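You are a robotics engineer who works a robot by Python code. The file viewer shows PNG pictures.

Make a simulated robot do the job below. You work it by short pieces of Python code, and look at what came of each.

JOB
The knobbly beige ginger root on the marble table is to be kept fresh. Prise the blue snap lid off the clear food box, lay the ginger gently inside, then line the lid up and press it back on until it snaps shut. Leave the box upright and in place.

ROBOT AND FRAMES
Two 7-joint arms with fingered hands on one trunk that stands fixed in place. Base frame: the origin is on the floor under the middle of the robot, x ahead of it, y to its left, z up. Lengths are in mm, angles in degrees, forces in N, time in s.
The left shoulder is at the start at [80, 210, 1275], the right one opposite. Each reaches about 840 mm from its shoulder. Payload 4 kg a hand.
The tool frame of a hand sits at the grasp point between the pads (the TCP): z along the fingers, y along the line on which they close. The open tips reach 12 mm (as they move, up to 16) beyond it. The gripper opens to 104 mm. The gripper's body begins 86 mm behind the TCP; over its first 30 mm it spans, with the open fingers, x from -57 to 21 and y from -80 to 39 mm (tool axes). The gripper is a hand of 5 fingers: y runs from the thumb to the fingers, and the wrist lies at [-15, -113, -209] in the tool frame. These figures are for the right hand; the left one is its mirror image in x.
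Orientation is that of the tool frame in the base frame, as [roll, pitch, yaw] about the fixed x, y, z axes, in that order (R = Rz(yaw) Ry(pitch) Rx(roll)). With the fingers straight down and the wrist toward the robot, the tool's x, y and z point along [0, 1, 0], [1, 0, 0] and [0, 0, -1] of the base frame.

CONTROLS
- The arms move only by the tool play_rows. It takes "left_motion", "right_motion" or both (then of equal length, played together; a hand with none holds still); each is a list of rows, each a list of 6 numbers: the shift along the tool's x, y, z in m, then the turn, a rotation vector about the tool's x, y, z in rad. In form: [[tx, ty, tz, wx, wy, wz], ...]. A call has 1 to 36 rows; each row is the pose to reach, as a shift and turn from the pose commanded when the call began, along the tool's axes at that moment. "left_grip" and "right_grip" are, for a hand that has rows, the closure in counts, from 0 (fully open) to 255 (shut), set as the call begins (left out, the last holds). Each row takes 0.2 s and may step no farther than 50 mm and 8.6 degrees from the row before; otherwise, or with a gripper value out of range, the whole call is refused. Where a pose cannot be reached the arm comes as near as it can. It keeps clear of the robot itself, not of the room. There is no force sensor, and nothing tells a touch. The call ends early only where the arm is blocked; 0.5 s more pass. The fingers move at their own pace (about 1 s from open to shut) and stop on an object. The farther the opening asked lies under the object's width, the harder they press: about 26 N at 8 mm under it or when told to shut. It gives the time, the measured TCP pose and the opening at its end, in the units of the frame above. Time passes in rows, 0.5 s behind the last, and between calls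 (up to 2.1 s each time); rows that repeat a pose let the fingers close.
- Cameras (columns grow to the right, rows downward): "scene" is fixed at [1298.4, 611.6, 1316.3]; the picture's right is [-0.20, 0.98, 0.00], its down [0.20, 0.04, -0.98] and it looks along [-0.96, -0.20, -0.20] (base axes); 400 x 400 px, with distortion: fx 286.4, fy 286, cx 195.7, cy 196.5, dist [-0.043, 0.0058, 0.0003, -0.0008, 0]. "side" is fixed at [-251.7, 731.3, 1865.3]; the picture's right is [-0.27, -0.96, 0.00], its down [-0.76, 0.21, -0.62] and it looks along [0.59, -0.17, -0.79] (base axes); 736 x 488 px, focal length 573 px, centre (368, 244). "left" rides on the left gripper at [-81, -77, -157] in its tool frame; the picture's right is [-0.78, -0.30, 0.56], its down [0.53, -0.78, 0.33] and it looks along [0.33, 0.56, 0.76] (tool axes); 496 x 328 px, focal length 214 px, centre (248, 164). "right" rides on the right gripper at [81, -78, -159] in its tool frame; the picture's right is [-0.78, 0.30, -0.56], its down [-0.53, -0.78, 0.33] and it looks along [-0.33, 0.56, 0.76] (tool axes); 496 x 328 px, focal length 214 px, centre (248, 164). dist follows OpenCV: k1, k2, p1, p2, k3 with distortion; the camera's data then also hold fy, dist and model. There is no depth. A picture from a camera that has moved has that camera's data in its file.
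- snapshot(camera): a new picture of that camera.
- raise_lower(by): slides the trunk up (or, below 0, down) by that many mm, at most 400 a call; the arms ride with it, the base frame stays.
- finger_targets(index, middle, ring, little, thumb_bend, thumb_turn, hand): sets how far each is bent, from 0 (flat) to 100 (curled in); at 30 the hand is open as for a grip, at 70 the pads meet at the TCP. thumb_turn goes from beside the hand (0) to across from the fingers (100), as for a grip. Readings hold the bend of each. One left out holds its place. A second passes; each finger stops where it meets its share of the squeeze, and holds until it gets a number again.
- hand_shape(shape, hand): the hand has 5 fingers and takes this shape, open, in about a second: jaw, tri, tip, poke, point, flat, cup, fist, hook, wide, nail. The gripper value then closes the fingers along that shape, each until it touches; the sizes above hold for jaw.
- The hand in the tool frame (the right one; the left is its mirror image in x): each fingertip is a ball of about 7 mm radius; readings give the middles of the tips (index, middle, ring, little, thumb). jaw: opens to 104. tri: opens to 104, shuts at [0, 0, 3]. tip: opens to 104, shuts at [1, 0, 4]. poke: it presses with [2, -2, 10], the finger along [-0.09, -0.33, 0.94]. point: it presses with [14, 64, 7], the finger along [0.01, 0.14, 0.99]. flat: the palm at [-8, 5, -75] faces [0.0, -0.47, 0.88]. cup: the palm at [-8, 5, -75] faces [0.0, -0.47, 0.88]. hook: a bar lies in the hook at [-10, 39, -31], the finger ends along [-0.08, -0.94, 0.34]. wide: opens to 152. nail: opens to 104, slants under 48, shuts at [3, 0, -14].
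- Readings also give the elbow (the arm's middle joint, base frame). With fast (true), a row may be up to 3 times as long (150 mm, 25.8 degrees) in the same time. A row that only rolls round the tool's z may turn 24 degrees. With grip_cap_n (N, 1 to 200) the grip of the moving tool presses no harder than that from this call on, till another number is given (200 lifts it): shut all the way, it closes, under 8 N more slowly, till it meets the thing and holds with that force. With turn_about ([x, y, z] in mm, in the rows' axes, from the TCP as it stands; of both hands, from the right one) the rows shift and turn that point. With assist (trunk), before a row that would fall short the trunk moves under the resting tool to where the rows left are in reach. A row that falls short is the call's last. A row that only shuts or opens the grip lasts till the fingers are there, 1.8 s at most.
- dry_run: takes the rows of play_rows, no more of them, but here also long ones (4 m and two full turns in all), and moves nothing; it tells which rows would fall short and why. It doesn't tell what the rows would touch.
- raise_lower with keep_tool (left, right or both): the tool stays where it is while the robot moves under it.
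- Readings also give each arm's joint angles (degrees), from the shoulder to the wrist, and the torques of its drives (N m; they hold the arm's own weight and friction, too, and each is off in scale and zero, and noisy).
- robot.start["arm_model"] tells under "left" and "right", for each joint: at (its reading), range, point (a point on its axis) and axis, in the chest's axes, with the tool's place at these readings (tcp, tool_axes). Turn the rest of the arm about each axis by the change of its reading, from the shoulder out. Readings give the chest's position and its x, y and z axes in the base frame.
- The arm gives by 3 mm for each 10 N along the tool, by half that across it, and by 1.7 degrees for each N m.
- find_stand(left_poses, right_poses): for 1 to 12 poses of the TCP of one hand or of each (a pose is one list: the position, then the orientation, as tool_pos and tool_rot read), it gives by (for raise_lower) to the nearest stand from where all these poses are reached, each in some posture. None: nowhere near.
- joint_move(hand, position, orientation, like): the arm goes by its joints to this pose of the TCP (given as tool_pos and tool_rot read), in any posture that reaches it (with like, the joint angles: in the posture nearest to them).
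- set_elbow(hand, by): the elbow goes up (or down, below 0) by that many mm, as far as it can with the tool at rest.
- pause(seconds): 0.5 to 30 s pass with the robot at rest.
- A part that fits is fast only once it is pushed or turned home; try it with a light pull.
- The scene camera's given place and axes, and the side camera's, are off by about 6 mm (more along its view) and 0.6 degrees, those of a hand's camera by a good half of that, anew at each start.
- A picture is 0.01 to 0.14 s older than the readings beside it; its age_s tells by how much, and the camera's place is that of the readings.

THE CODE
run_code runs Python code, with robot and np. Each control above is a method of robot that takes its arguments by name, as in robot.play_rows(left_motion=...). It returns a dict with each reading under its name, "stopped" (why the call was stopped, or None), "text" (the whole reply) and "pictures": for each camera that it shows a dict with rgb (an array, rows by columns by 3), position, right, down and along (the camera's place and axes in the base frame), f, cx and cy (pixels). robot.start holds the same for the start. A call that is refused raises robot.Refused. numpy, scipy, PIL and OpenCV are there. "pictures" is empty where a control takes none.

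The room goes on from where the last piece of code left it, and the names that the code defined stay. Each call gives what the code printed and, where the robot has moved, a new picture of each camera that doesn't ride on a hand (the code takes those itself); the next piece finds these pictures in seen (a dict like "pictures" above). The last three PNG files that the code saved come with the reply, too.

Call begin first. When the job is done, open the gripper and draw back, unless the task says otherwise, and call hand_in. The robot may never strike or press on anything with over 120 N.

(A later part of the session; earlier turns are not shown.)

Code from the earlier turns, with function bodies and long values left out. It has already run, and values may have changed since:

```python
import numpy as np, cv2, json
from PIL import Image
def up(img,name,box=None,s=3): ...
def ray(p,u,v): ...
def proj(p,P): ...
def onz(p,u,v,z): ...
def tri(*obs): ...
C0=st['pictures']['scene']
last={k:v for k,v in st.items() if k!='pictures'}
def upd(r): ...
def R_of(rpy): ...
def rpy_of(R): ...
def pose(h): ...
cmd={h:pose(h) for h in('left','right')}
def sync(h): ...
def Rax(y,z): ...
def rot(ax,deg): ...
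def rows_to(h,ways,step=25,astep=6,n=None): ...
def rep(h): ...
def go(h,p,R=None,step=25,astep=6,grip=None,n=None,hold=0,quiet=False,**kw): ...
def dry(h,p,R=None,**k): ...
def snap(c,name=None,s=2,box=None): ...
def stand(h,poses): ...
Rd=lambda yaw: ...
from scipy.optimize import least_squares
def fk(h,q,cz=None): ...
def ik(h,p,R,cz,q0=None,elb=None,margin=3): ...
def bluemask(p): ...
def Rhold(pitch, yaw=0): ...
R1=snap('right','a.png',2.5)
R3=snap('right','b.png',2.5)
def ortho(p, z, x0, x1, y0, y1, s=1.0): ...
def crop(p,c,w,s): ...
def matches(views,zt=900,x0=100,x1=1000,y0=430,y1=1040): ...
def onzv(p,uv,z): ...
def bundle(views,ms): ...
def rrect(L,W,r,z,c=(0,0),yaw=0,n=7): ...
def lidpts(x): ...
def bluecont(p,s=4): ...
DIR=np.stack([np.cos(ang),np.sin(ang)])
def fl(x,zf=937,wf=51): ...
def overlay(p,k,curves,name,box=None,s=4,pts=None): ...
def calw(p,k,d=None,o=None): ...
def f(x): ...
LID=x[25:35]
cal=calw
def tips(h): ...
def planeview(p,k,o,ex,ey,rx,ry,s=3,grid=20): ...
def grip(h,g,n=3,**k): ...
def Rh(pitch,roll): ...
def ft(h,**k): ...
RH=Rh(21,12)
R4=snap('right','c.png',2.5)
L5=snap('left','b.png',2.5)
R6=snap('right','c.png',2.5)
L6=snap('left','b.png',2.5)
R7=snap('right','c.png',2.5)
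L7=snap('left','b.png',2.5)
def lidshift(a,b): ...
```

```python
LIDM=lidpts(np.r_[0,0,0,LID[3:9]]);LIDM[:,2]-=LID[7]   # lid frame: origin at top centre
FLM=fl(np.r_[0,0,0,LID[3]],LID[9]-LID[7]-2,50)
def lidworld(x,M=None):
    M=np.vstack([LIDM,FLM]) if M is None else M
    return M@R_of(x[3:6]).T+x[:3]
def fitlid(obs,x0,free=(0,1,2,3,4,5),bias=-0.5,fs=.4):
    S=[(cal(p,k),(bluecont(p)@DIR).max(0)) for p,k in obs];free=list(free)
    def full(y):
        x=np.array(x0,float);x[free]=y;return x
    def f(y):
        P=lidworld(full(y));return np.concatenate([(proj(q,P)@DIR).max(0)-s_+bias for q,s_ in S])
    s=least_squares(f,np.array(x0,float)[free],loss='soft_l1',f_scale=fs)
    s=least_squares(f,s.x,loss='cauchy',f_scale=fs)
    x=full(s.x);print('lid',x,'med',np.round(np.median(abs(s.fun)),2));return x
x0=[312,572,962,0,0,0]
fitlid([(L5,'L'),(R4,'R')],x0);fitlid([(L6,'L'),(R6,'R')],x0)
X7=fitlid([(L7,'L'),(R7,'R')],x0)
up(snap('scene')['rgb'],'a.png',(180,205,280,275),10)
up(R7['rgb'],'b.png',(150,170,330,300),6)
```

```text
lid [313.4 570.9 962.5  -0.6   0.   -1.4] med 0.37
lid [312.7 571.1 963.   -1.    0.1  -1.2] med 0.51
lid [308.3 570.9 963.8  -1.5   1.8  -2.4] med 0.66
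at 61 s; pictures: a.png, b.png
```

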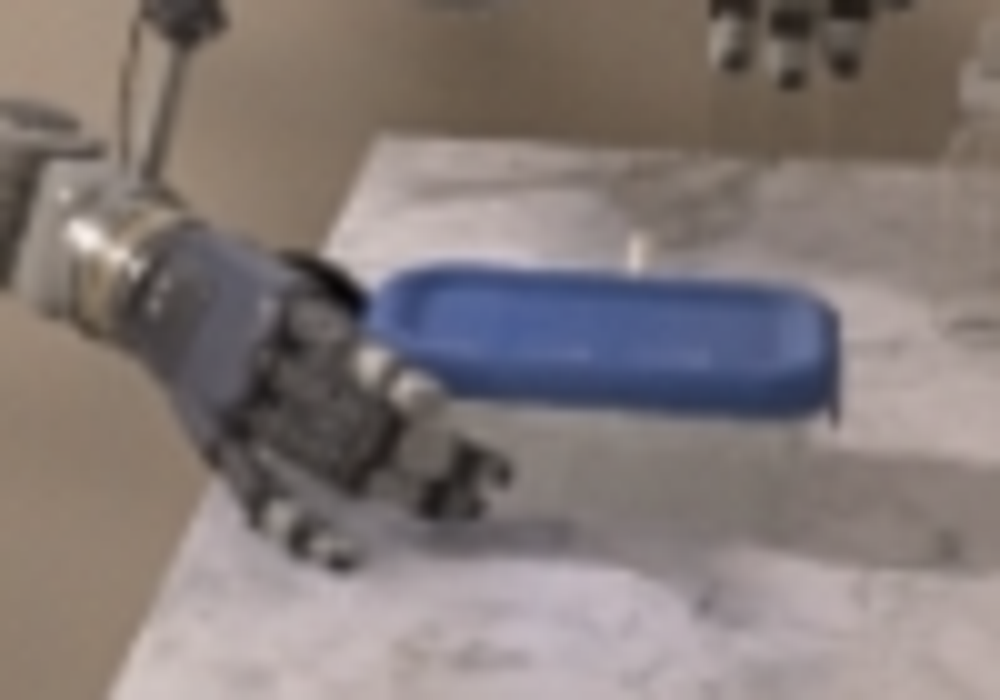

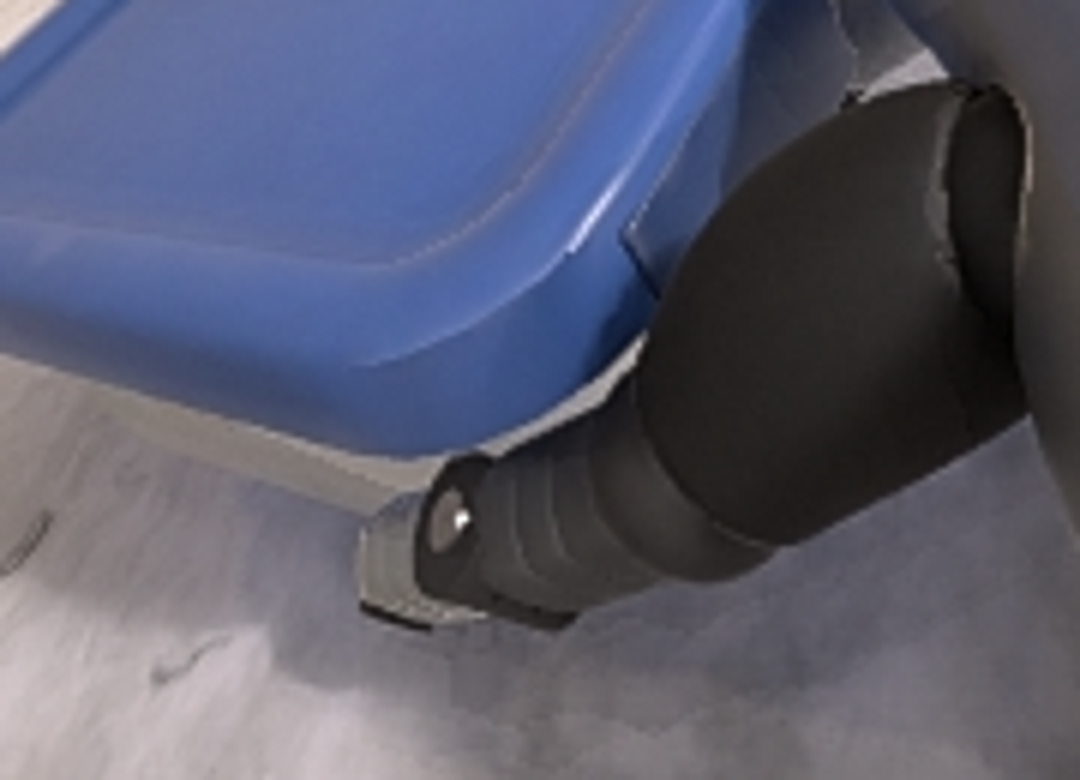

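```python
ft('right',middle=36,ring=36)
go('right',[313,525,928],RH,step=4)
R8=snap('right','c.png',2.5);L8=snap('left')
X8=fitlid([(L8,'L'),(R8,'R')],x0)
print(last['right_bend'],last['right_fingertips'],tips('right'))
a=planeview(R4,'R',np.array([312,572,897.]),[1,0,0],[0,-1,0],(-70,70),(-100,100),4,10)
b=planeview(R3,'R',np.array([312,572,897.]),[1,0,0],[0,-1,0],(-70,70),(-100,100),4,10)
c=planeview(R1,'R',np.array([312,572,897.]),[1,0,0],[0,-1,0],(-70,70),(-100,100),4,10)
Image.fromarray(np.hstack([a,b,c])).save('a.png')
a=planeview(R1,'R',np.array([312,510,897.]),[1,0,0],[0,0,-1],(-70,70),(-90,20),5,10)
b=planeview(C0,'C',np.array([312,572,897.]),[0,1,0],[0,0,-1],(-110,110),(-90,20),5,10)
Image.fromarray(np.hstack([a,b])).save('b.png')
```

```text
[0.0, 36.0, 36.0, 12.0, 34.0, 98.0] [[12.3, 99.9, -27.4], [-11.2, 51.6, 3.8], [-26.8, 51.8, -0.2], [-53.8, 69.2, -31.5], [0.8, -42.6, 3.9]] 130.4 None
right pos [311.8 525.  928.6] rot [150.9 -65.6 121.6] err [-1.2  0.   0.6] 0.5 w 129.8 q [-69.6, 58.3, -34.4, 23.5, -62.1, -28.9, 164.5] elb [175.9, 16.7, 1010.6]
lid [316.2 573.1 963.9  -0.6   0.1   1.8] med 0.38
[0.0, 37.0, 36.0, 14.0, 33.0, 98.0] [[12.3, 99.9, -27.4], [-11.4, 49.7, 3.8], [-26.8, 51.8, -0.2], [-53.7, 69.0, -29.8], [1.6, -42.1, 4.4]] [[406.8 509.9 970.4]
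 [362.9 526.6 927.5]
 [368.3 517.6 915.3]
 [391.  482.  905. ]
 [270.4 524.3 920.6]]
at 66 s; pictures: scene, side, c.png, a.png, b.png
```

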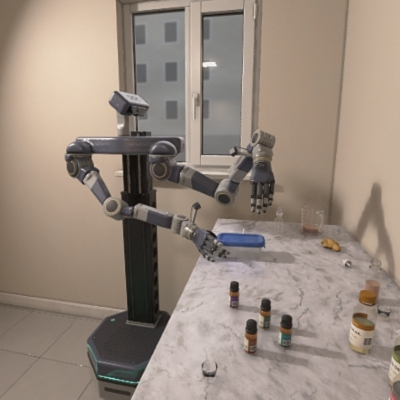

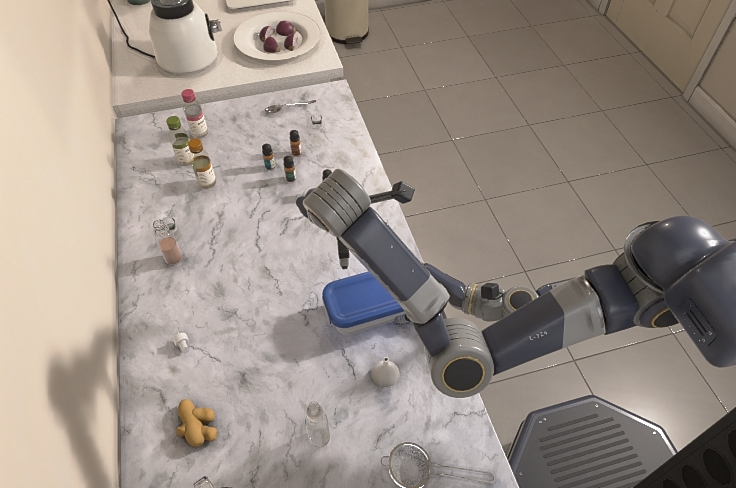

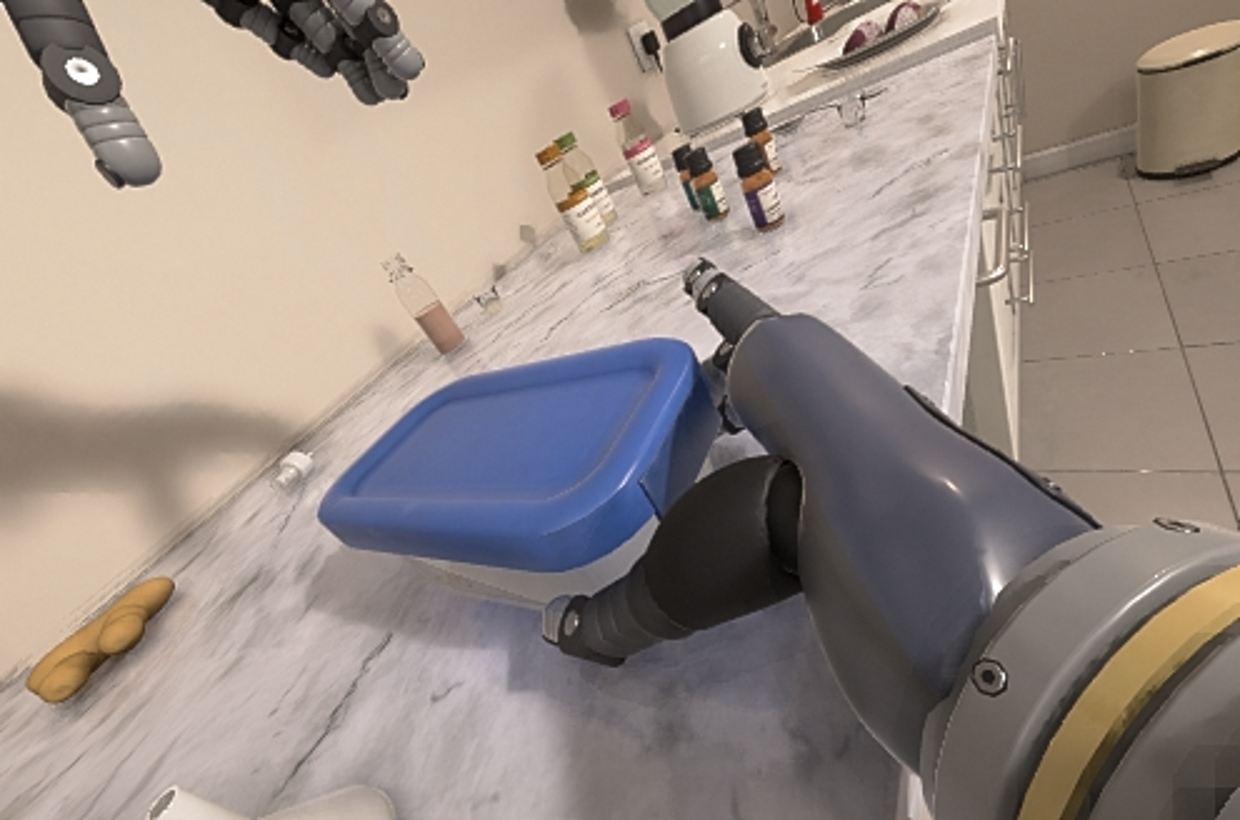

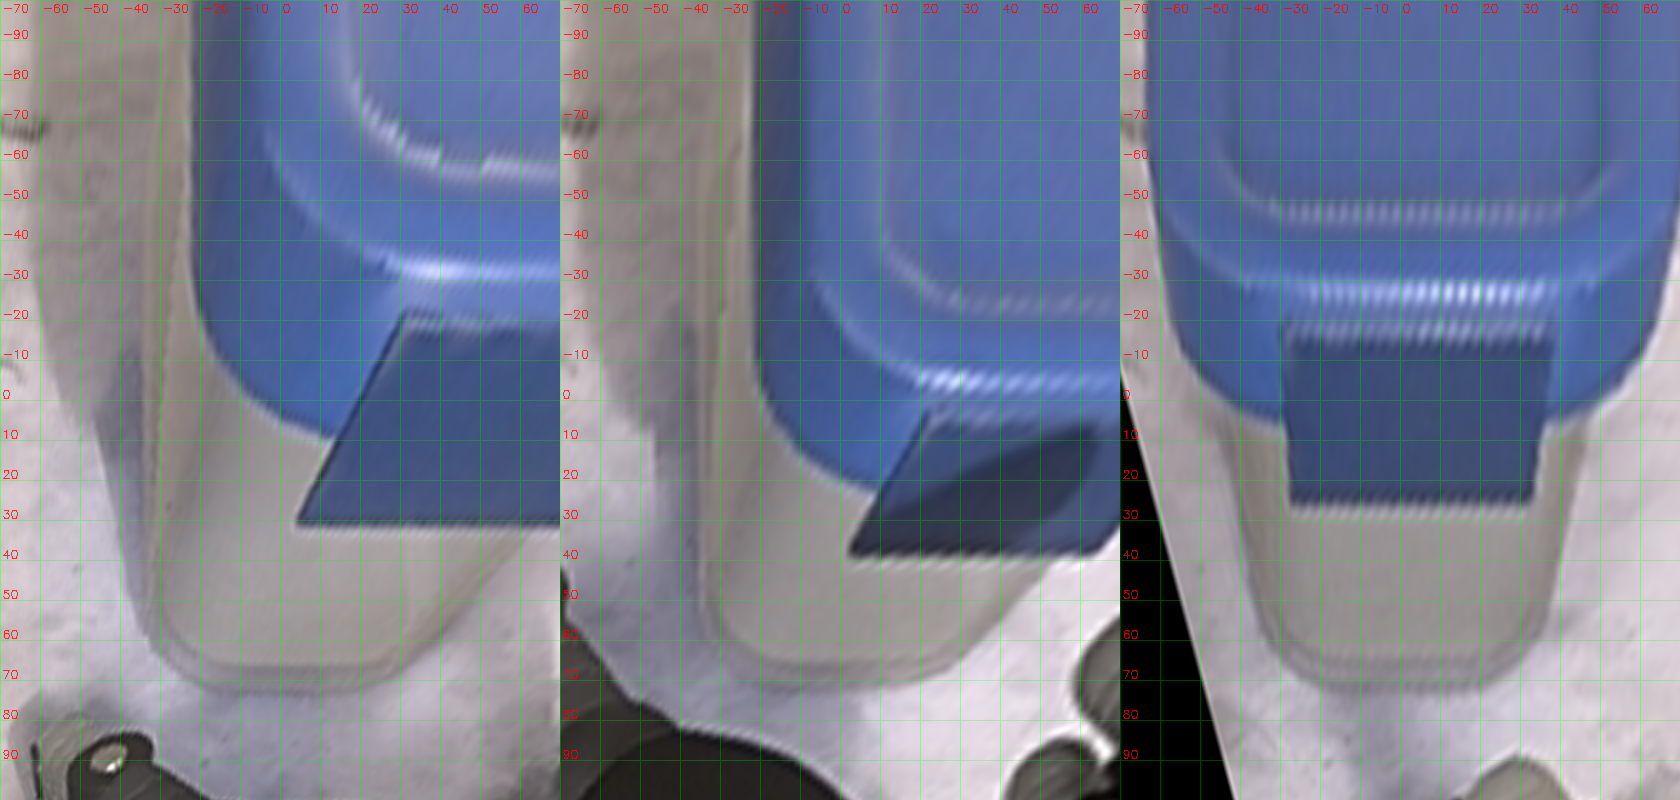

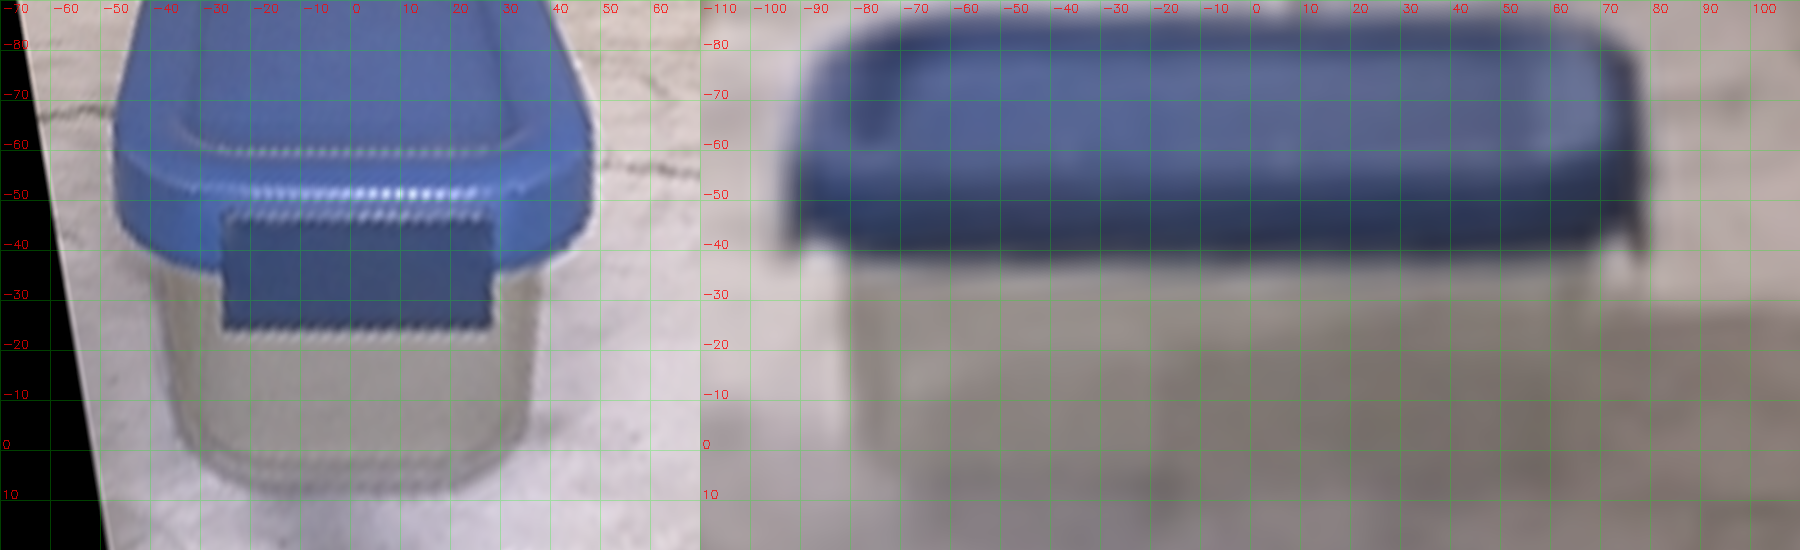

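```python
ft('right',middle=62,ring=62,thumb_bend=62)
r=upd(robot.pause(seconds=1));print(last['right_bend'],last['right_fingertips']);rep('right');print(tips('right'),last['right_joint torques'])
R9=snap('right','c.png',2.5);L9=snap('left','b.png',2.5)
X9=fitlid([(L9,'L'),(R9,'R')],x0)
X9=fitlid([(L9,'L')],x0,free=(0,1,5));fitlid([(L5,'L')],x0,free=(0,1,5))
```

```text
[0.0, 43.0, 50.0, 15.0, 35.0, 96.0] [[12.3, 99.9, -27.4], [-12.3, 40.5, 6.4], [-30.1, 33.2, 0.6], [-54.0, 66.8, -30.2], [4.9, -43.5, 5.2]] 130.6 None
[0.0, 43.0, 50.0, 15.0, 34.0, 96.0] [[12.3, 99.9, -27.4], [-12.3, 40.5, 6.4], [-28.9, 32.2, 0.9], [-54.0, 66.8, -30.2], [4.9, -43.5, 5.2]]
right pos [312.8 525.4 929.3] rot [150.2 -65.5 122.1] err [-0.2  0.4  1.3] 0.7 w 130.7 q [-69.6, 58.3, -34.5, 23.4, -62.4, -29.1, 164.7] elb [174.2, 15.5, 1011.2]
[[407.6 510.  971.6]
 [355.1 528.3 924.8]
 [350.7 516.7 910. ]
 [389.9 481.5 905.4]
 [269.4 526.7 923.6]] [-0.48, 7.8, 1.56, 5.1, 0.03, 0.02, -0.19]
lid [316.7 575.  965.4  -1.3   2.3  -1. ] med 0.44
lid [316.  573.9 962.    0.    0.    0.6] med 0.49
lid [311.7 571.6 962.    0.    0.   -0. ] med 0.36
at 72 s; pictures: scene, side, c.png, b.png
```

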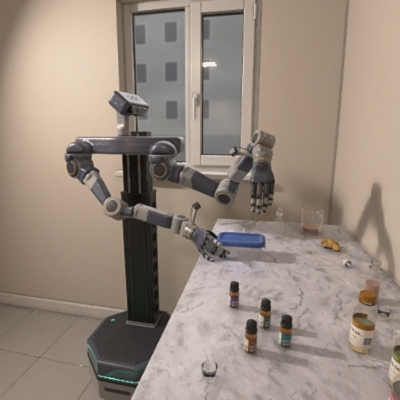

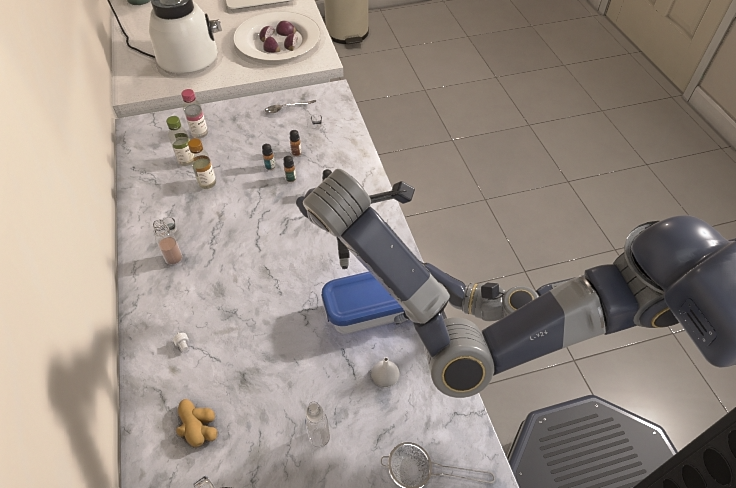

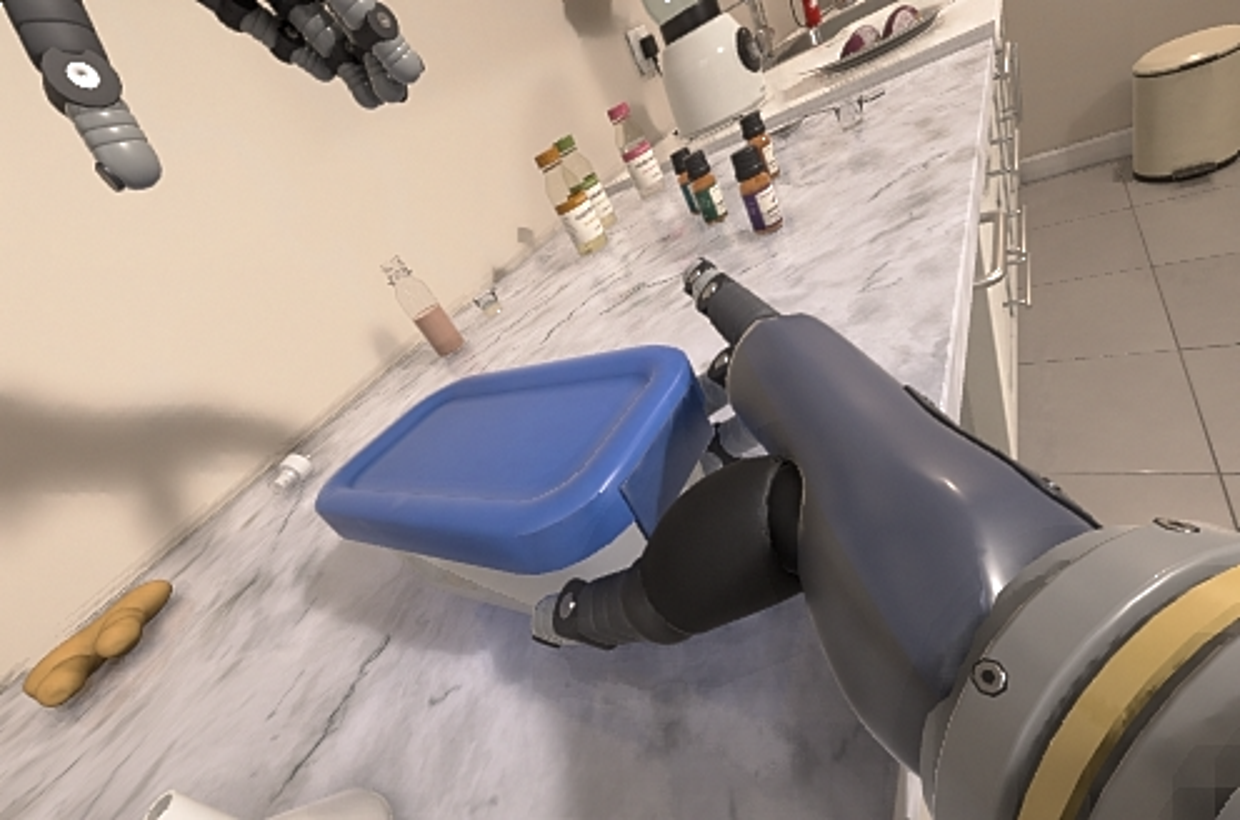

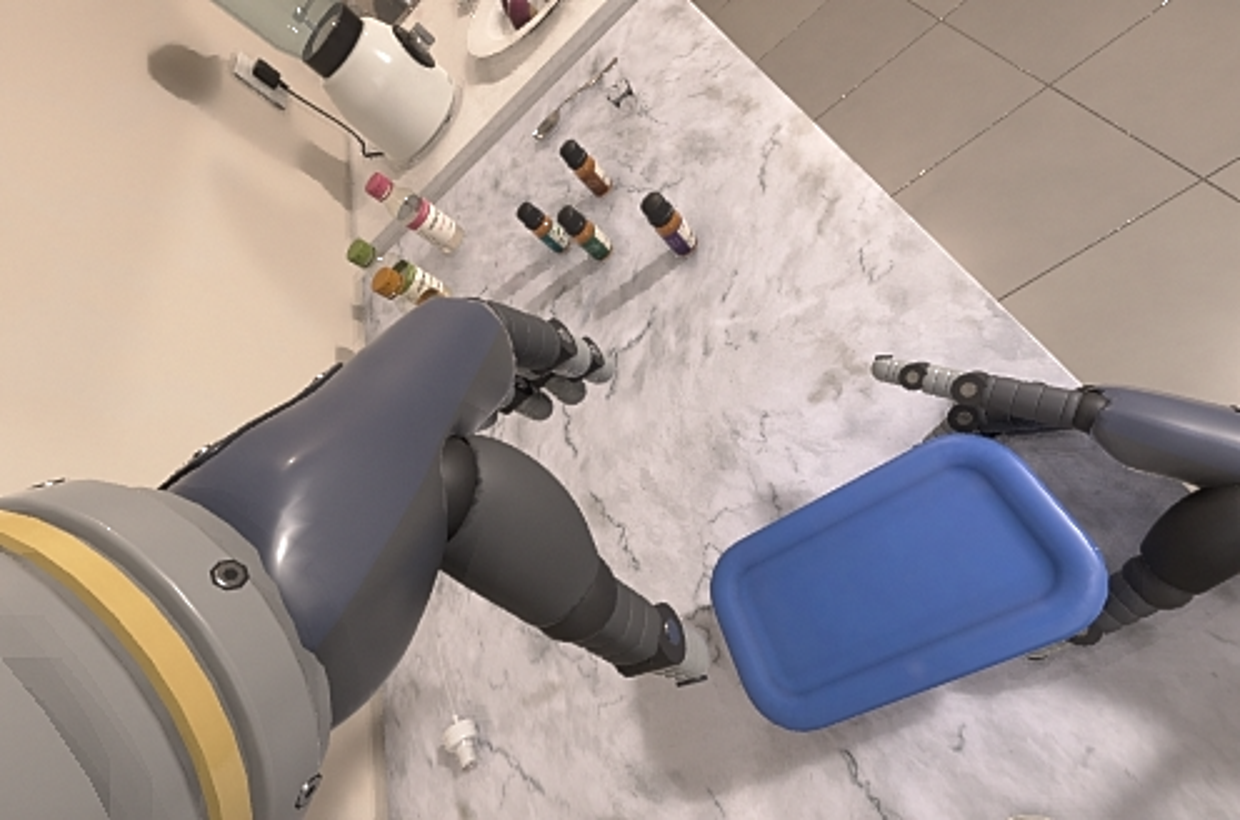

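```python
r=upd(robot.hand_shape(shape='wide',hand='left'));print(last['left_width'],last['left_fingertips'])
grip('left',55,n=4)
go('left',[316,560,1060],Rd(0))
r=upd(robot.set_elbow(hand='left',by=60));rep('left')
go('left',[316,533,1015],Rd(0))
rep('right');print(last['chest position'])
L10=snap('left','b.png',2.5);R10=snap('right','c.png',2.5)
```

```text
149.2 [[-6.0, 82.5, -13.3], [11.5, 81.6, -12.3], [28.0, 82.2, -14.5], [45.0, 73.8, -34.2], [-0.1, -83.5, -13.6]]
left pos [ 358.8  618.7 1099.5] rot [-179.9    0.3   89.8] err [ 0.8 -1.3 -0.5] 0.4 w 119.1 q [85.6, 75.0, -29.2, 69.6, 68.0, -105.1, -32.1] elb [92.6, 496.8, 1089.8]
[27.0, 26.0, 25.0, 20.0, 8.0, 97.0] [[-5.9, 65.9, -2.1], [10.6, 65.7, -1.4], [28.5, 68.7, -3.3], [44.0, 64.4, -24.7], [0.5, -67.2, -2.0]]
left pos [ 316.4  559.8 1059.1] rot [180.    0.3  89.9] err [ 0.4 -0.2 -0.9] 0.3 w 119.1 q [93.2, 61.9, -30.3, 91.2, 69.1, -109.0, -26.1] elb [56.6, 464.2, 1028.0]
left pos [ 316.3  560.3 1059.5] rot [-179.7   -0.2   89.8] err [ 0.3  0.3 -0.5] 0.4 w 119.1 q [106.4, 73.1, -51.8, 91.2, 85.8, -93.1, -22.4] elb [-16.0, 479.1, 1086.8]
left pos [ 316.   533.2 1015.5] rot [-179.8   -0.2   89.8] err [0.  0.2 0.5] 0.3 w 119.1 q [106.7, 62.1, -51.3, 99.1, 77.5, -94.4, -21.7] elb [-8.8, 452.4, 1033.9]
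right pos [312.6 525.4 929.3] rot [150.2 -65.5 122.1] err [-0.4  0.4  1.3] 0.7 w 130.7 q [-69.6, 58.4, -34.4, 23.3, -62.3, -29.1, 164.7] elb [177.1, 17.0, 1013.2]
[0.4, 2.9, 1183.8]
at 80 s; pictures: scene, side, b.png, c.png
```

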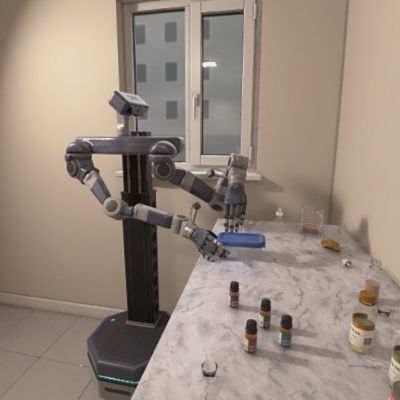

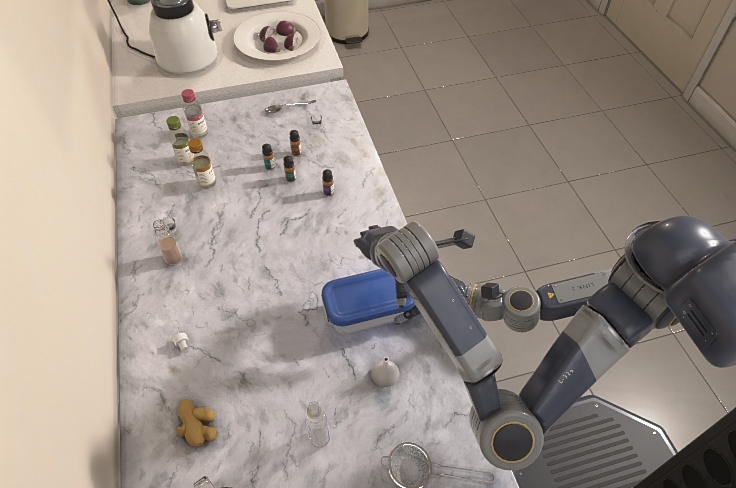

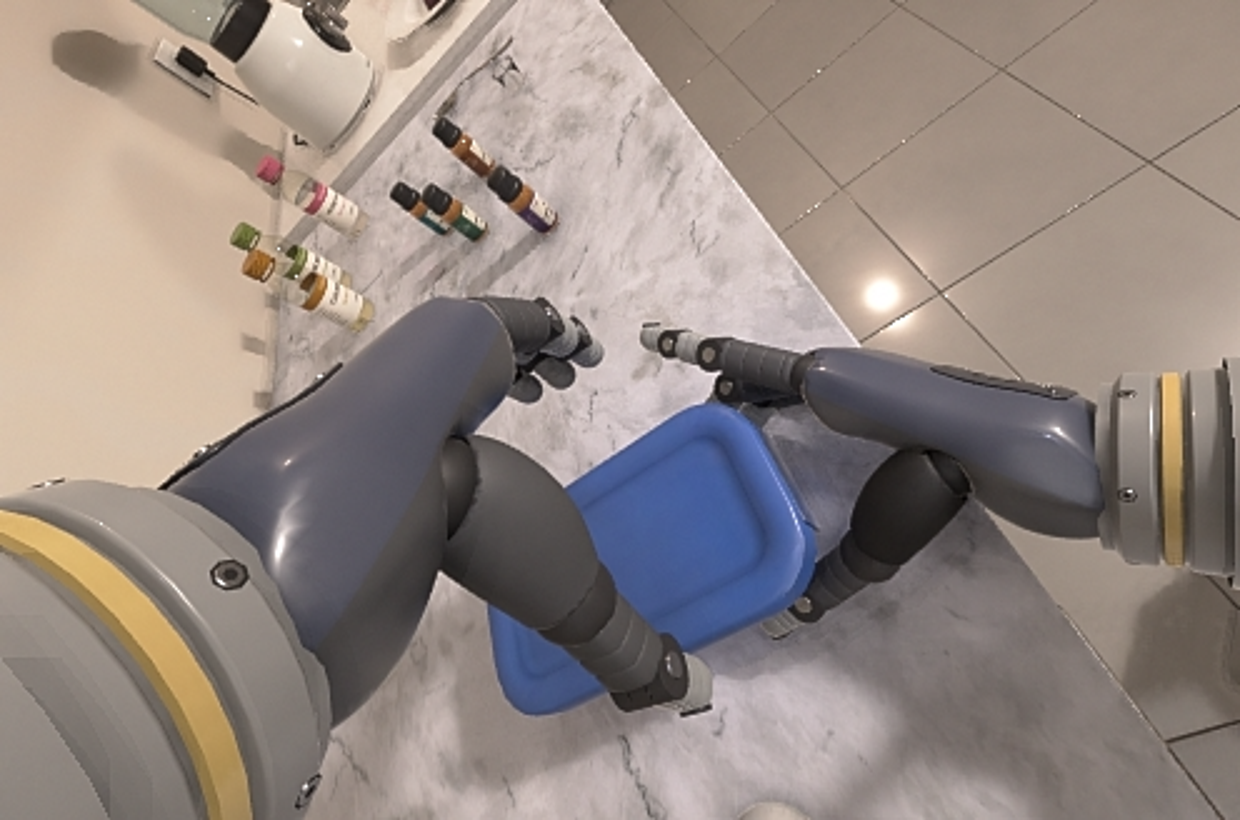

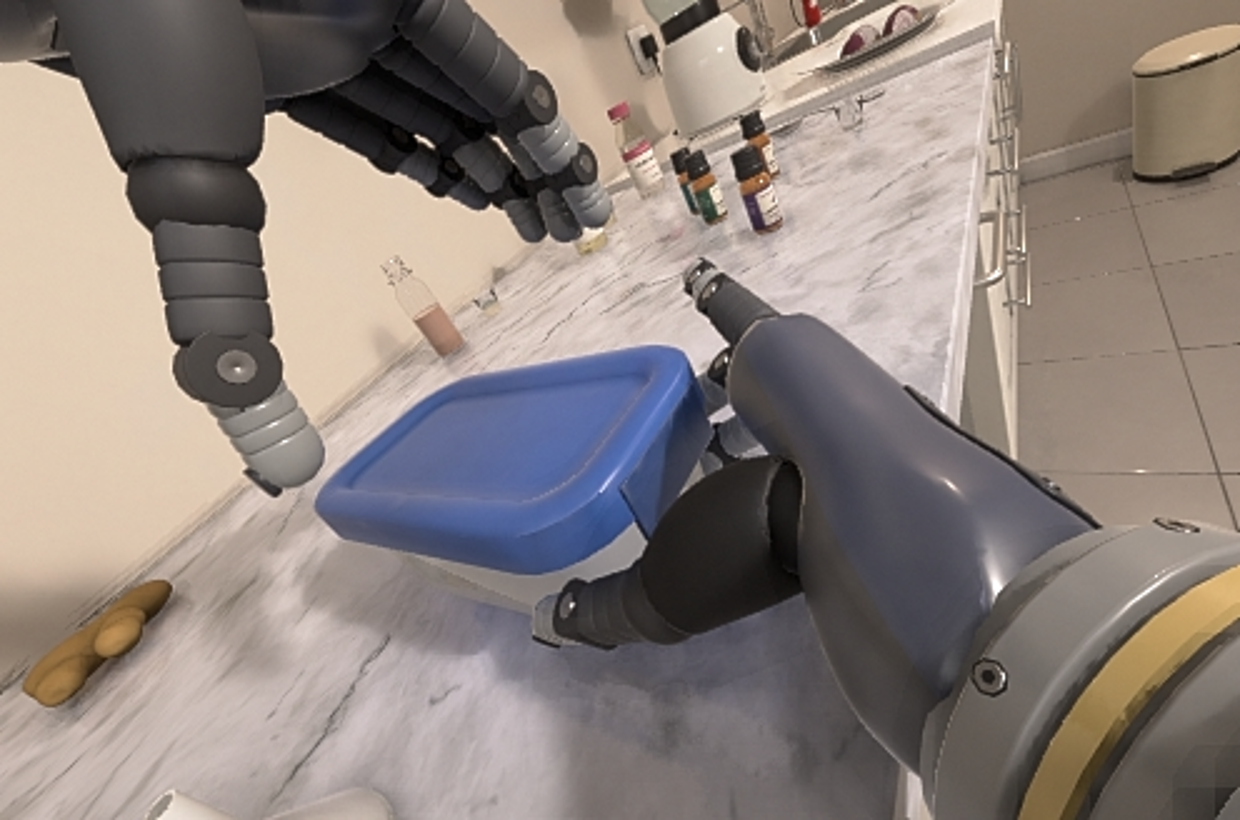

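```python
go('left',[316,534,980],Rd(0),step=12)
go('left',[316,534,955],Rd(0),step=7)
print(tips('left'));rep('right')
L11=snap('left','b.png',2.5);R11=snap('right','c.png',2.5)
up(snap('scene')['rgb'],'a.png',(180,195,280,275),10)
```

```text
left pos [316.8 534.7 979.3] rot [-179.8   -0.1   89.8] err [ 0.8  0.7 -0.7] 0.3 w 119.1 q [106.6, 55.4, -51.8, 99.1, 72.1, -93.8, -25.8] elb [-3.3, 434.1, 1003.1]
left pos [316.6 534.2 954.2] rot [-179.8    0.    89.8] err [ 0.6  0.2 -0.8] 0.3 w 119.1 q [103.9, 47.6, -47.2, 99.1, 64.9, -96.2, -30.5] elb [14.9, 413.8, 973.3]
[[382.7 526.8 957.8]
 [382.5 543.3 957.1]
 [385.6 561.2 959. ]
 [381.4 576.7 980.4]
 [249.5 533.7 958.4]]
right pos [312.6 525.4 929.3] rot [150.2 -65.5 122.1] err [-0.4  0.4  1.3] 0.7 w 130.7 q [-69.7, 58.4, -34.6, 23.0, -62.7, -29.1, 165.2] elb [175.1, 21.6, 1015.5]
at 83 s; pictures: scene, side, b.png, c.png, a.png
```

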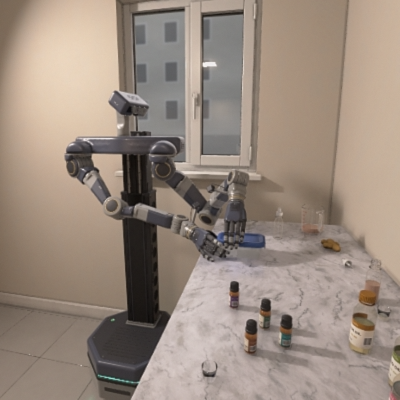

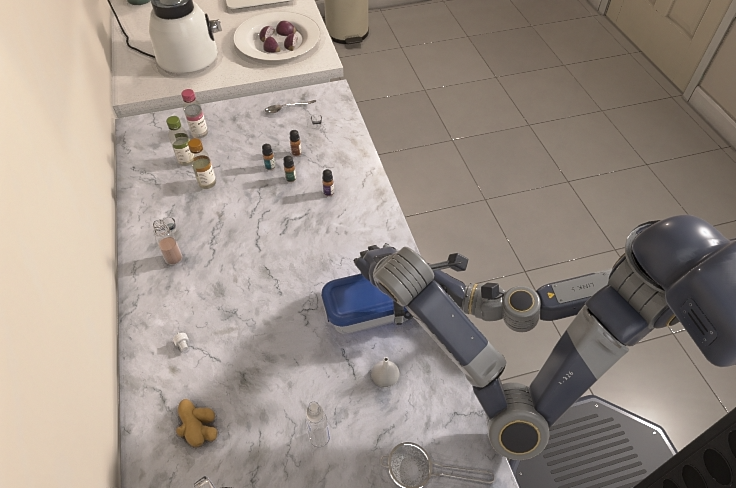

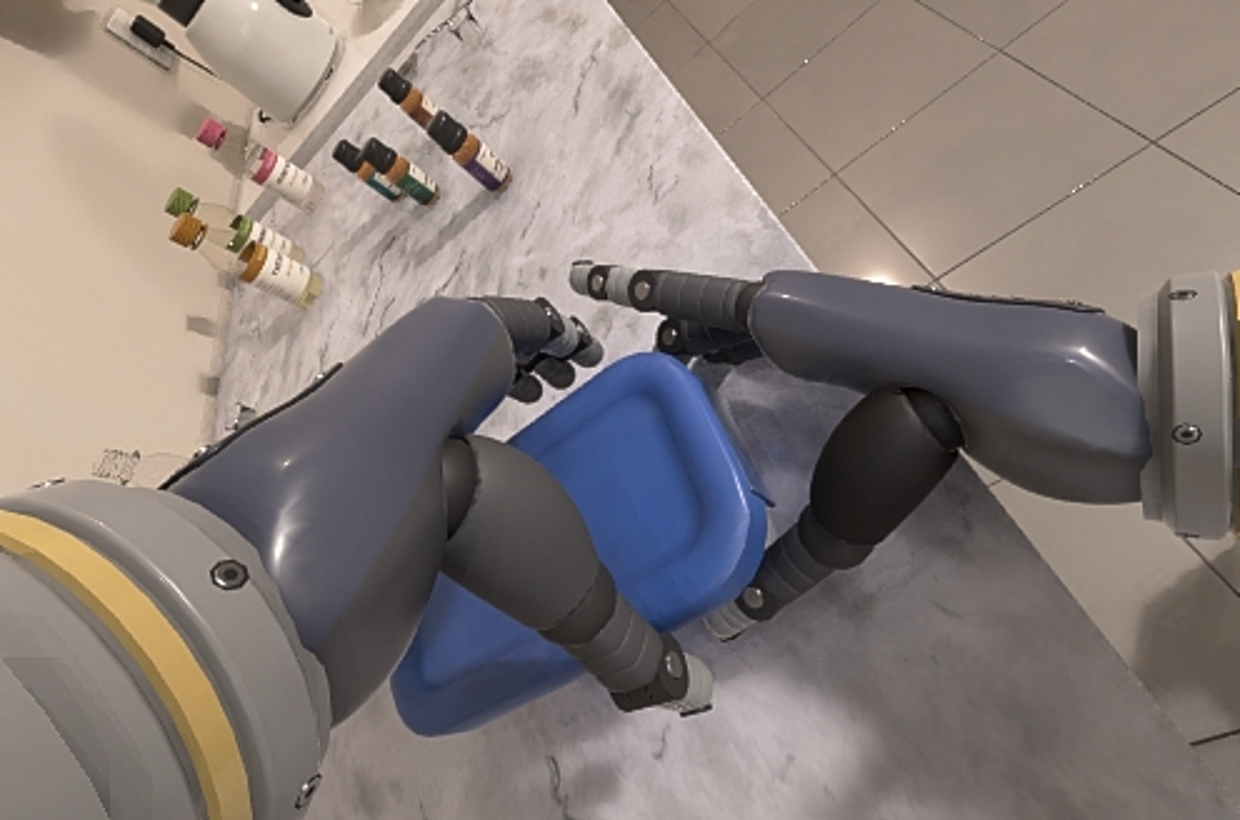

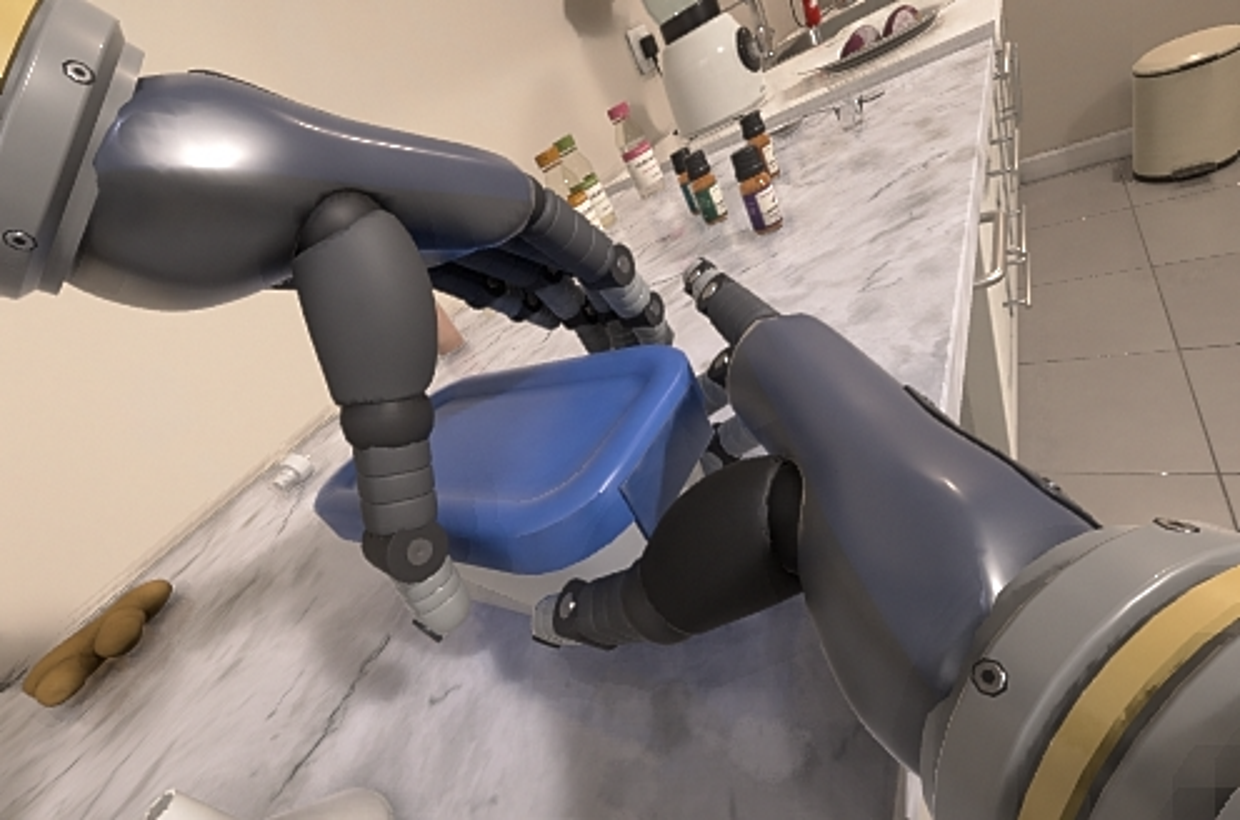

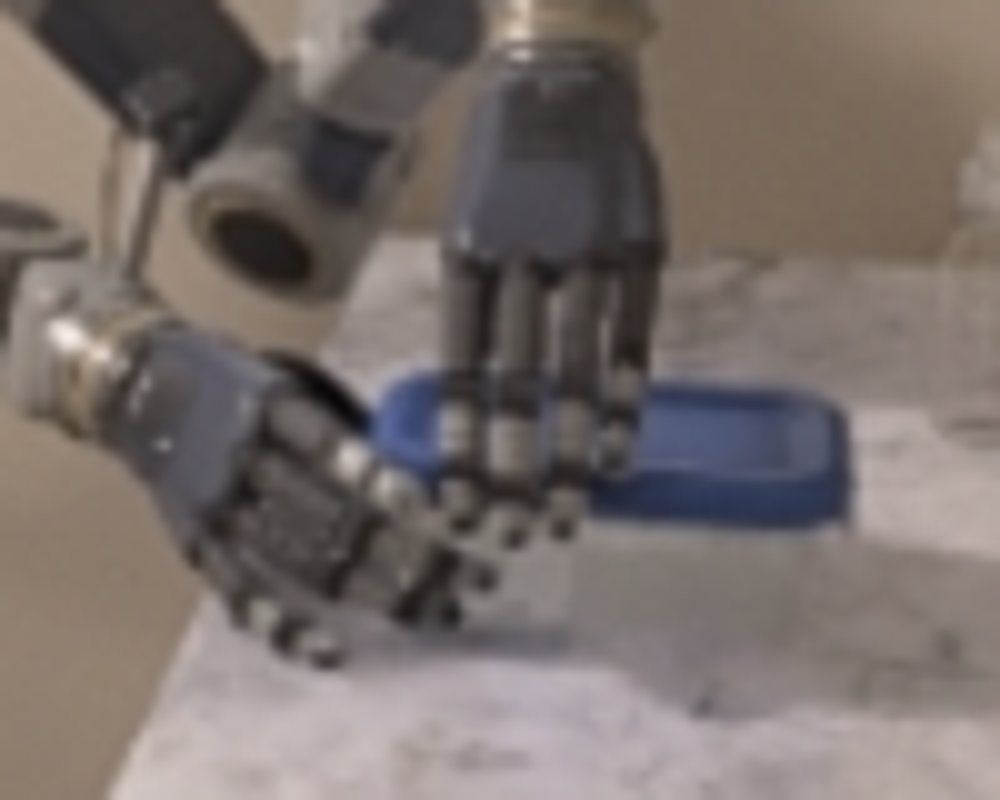

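```python
grip('left',85,n=4);print(tips('left'))
snap('right','a.png',2.5)
grip('left',255,n=7);print(tips('left'),last['left_joint torques']);rep('right');print(last['right_fingertips'],last['right_joint torques'])
L12=snap('left','b.png',2.5);R12=snap('right','c.png',2.5)
```

```text
left pos [315.4 535.  956.3] rot [-179.7    0.    89.9] err [-0.6  1.   1.3] 0.3 w 106.7 q [104.0, 47.9, -47.1, 99.1, 65.0, -96.5, -30.3] elb [16.6, 413.3, 977.1]
[32.0, 30.0, 33.0, 34.0, 28.0, 97.0] [[-6.2, 59.0, 3.2], [10.9, 59.9, 2.7], [27.9, 56.2, -0.7], [42.9, 54.4, -18.0], [0.5, -60.8, 0.6]]
[[374.6 527.4 954.5]
 [375.5 544.5 955. ]
 [371.9 561.5 958.4]
 [370.2 576.5 975.8]
 [254.8 534.3 957.8]]
left pos [315.4 535.  956.3] rot [-179.7    0.    89.9] err [-0.6  1.   1.3] 0.3 w 106.7 q [103.9, 47.9, -47.1, 99.1, 65.0, -96.5, -30.3] elb [16.6, 413.3, 977.1]
[32.0, 30.0, 33.0, 34.0, 28.0, 97.0] [[-6.2, 59.0, 3.2], [10.9, 59.9, 2.7], [27.9, 56.2, -0.7], [42.9, 54.4, -18.0], [0.5, -60.8, 0.6]]
[[374.6 527.4 954.5]
 [375.5 544.5 955. ]
 [371.9 561.5 958.4]
 [370.2 576.5 975.8]
 [254.8 534.3 957.8]] [-0.54, 8.88, 2.86, 3.4, 0.73, 1.47, -0.15]
right pos [312.8 525.3 929.3] rot [150.2 -65.5 122.1] err [-0.2  0.3  1.3] 0.7 w 130.6 q [-69.7, 58.5, -34.6, 22.8, -62.8, -29.0, 165.4] elb [177.6, 16.8, 1014.4]
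[[12.3, 99.9, -27.4], [-11.3, 41.7, 6.4], [-29.3, 33.0, 0.6], [-54.0, 66.8, -30.2], [4.9, -43.5, 5.2]] [-0.86, 8.24, 1.19, 5.52, -0.07, 0.03, -0.13]
at 86 s; pictures: scene, side, a.png, b.png, c.png
```

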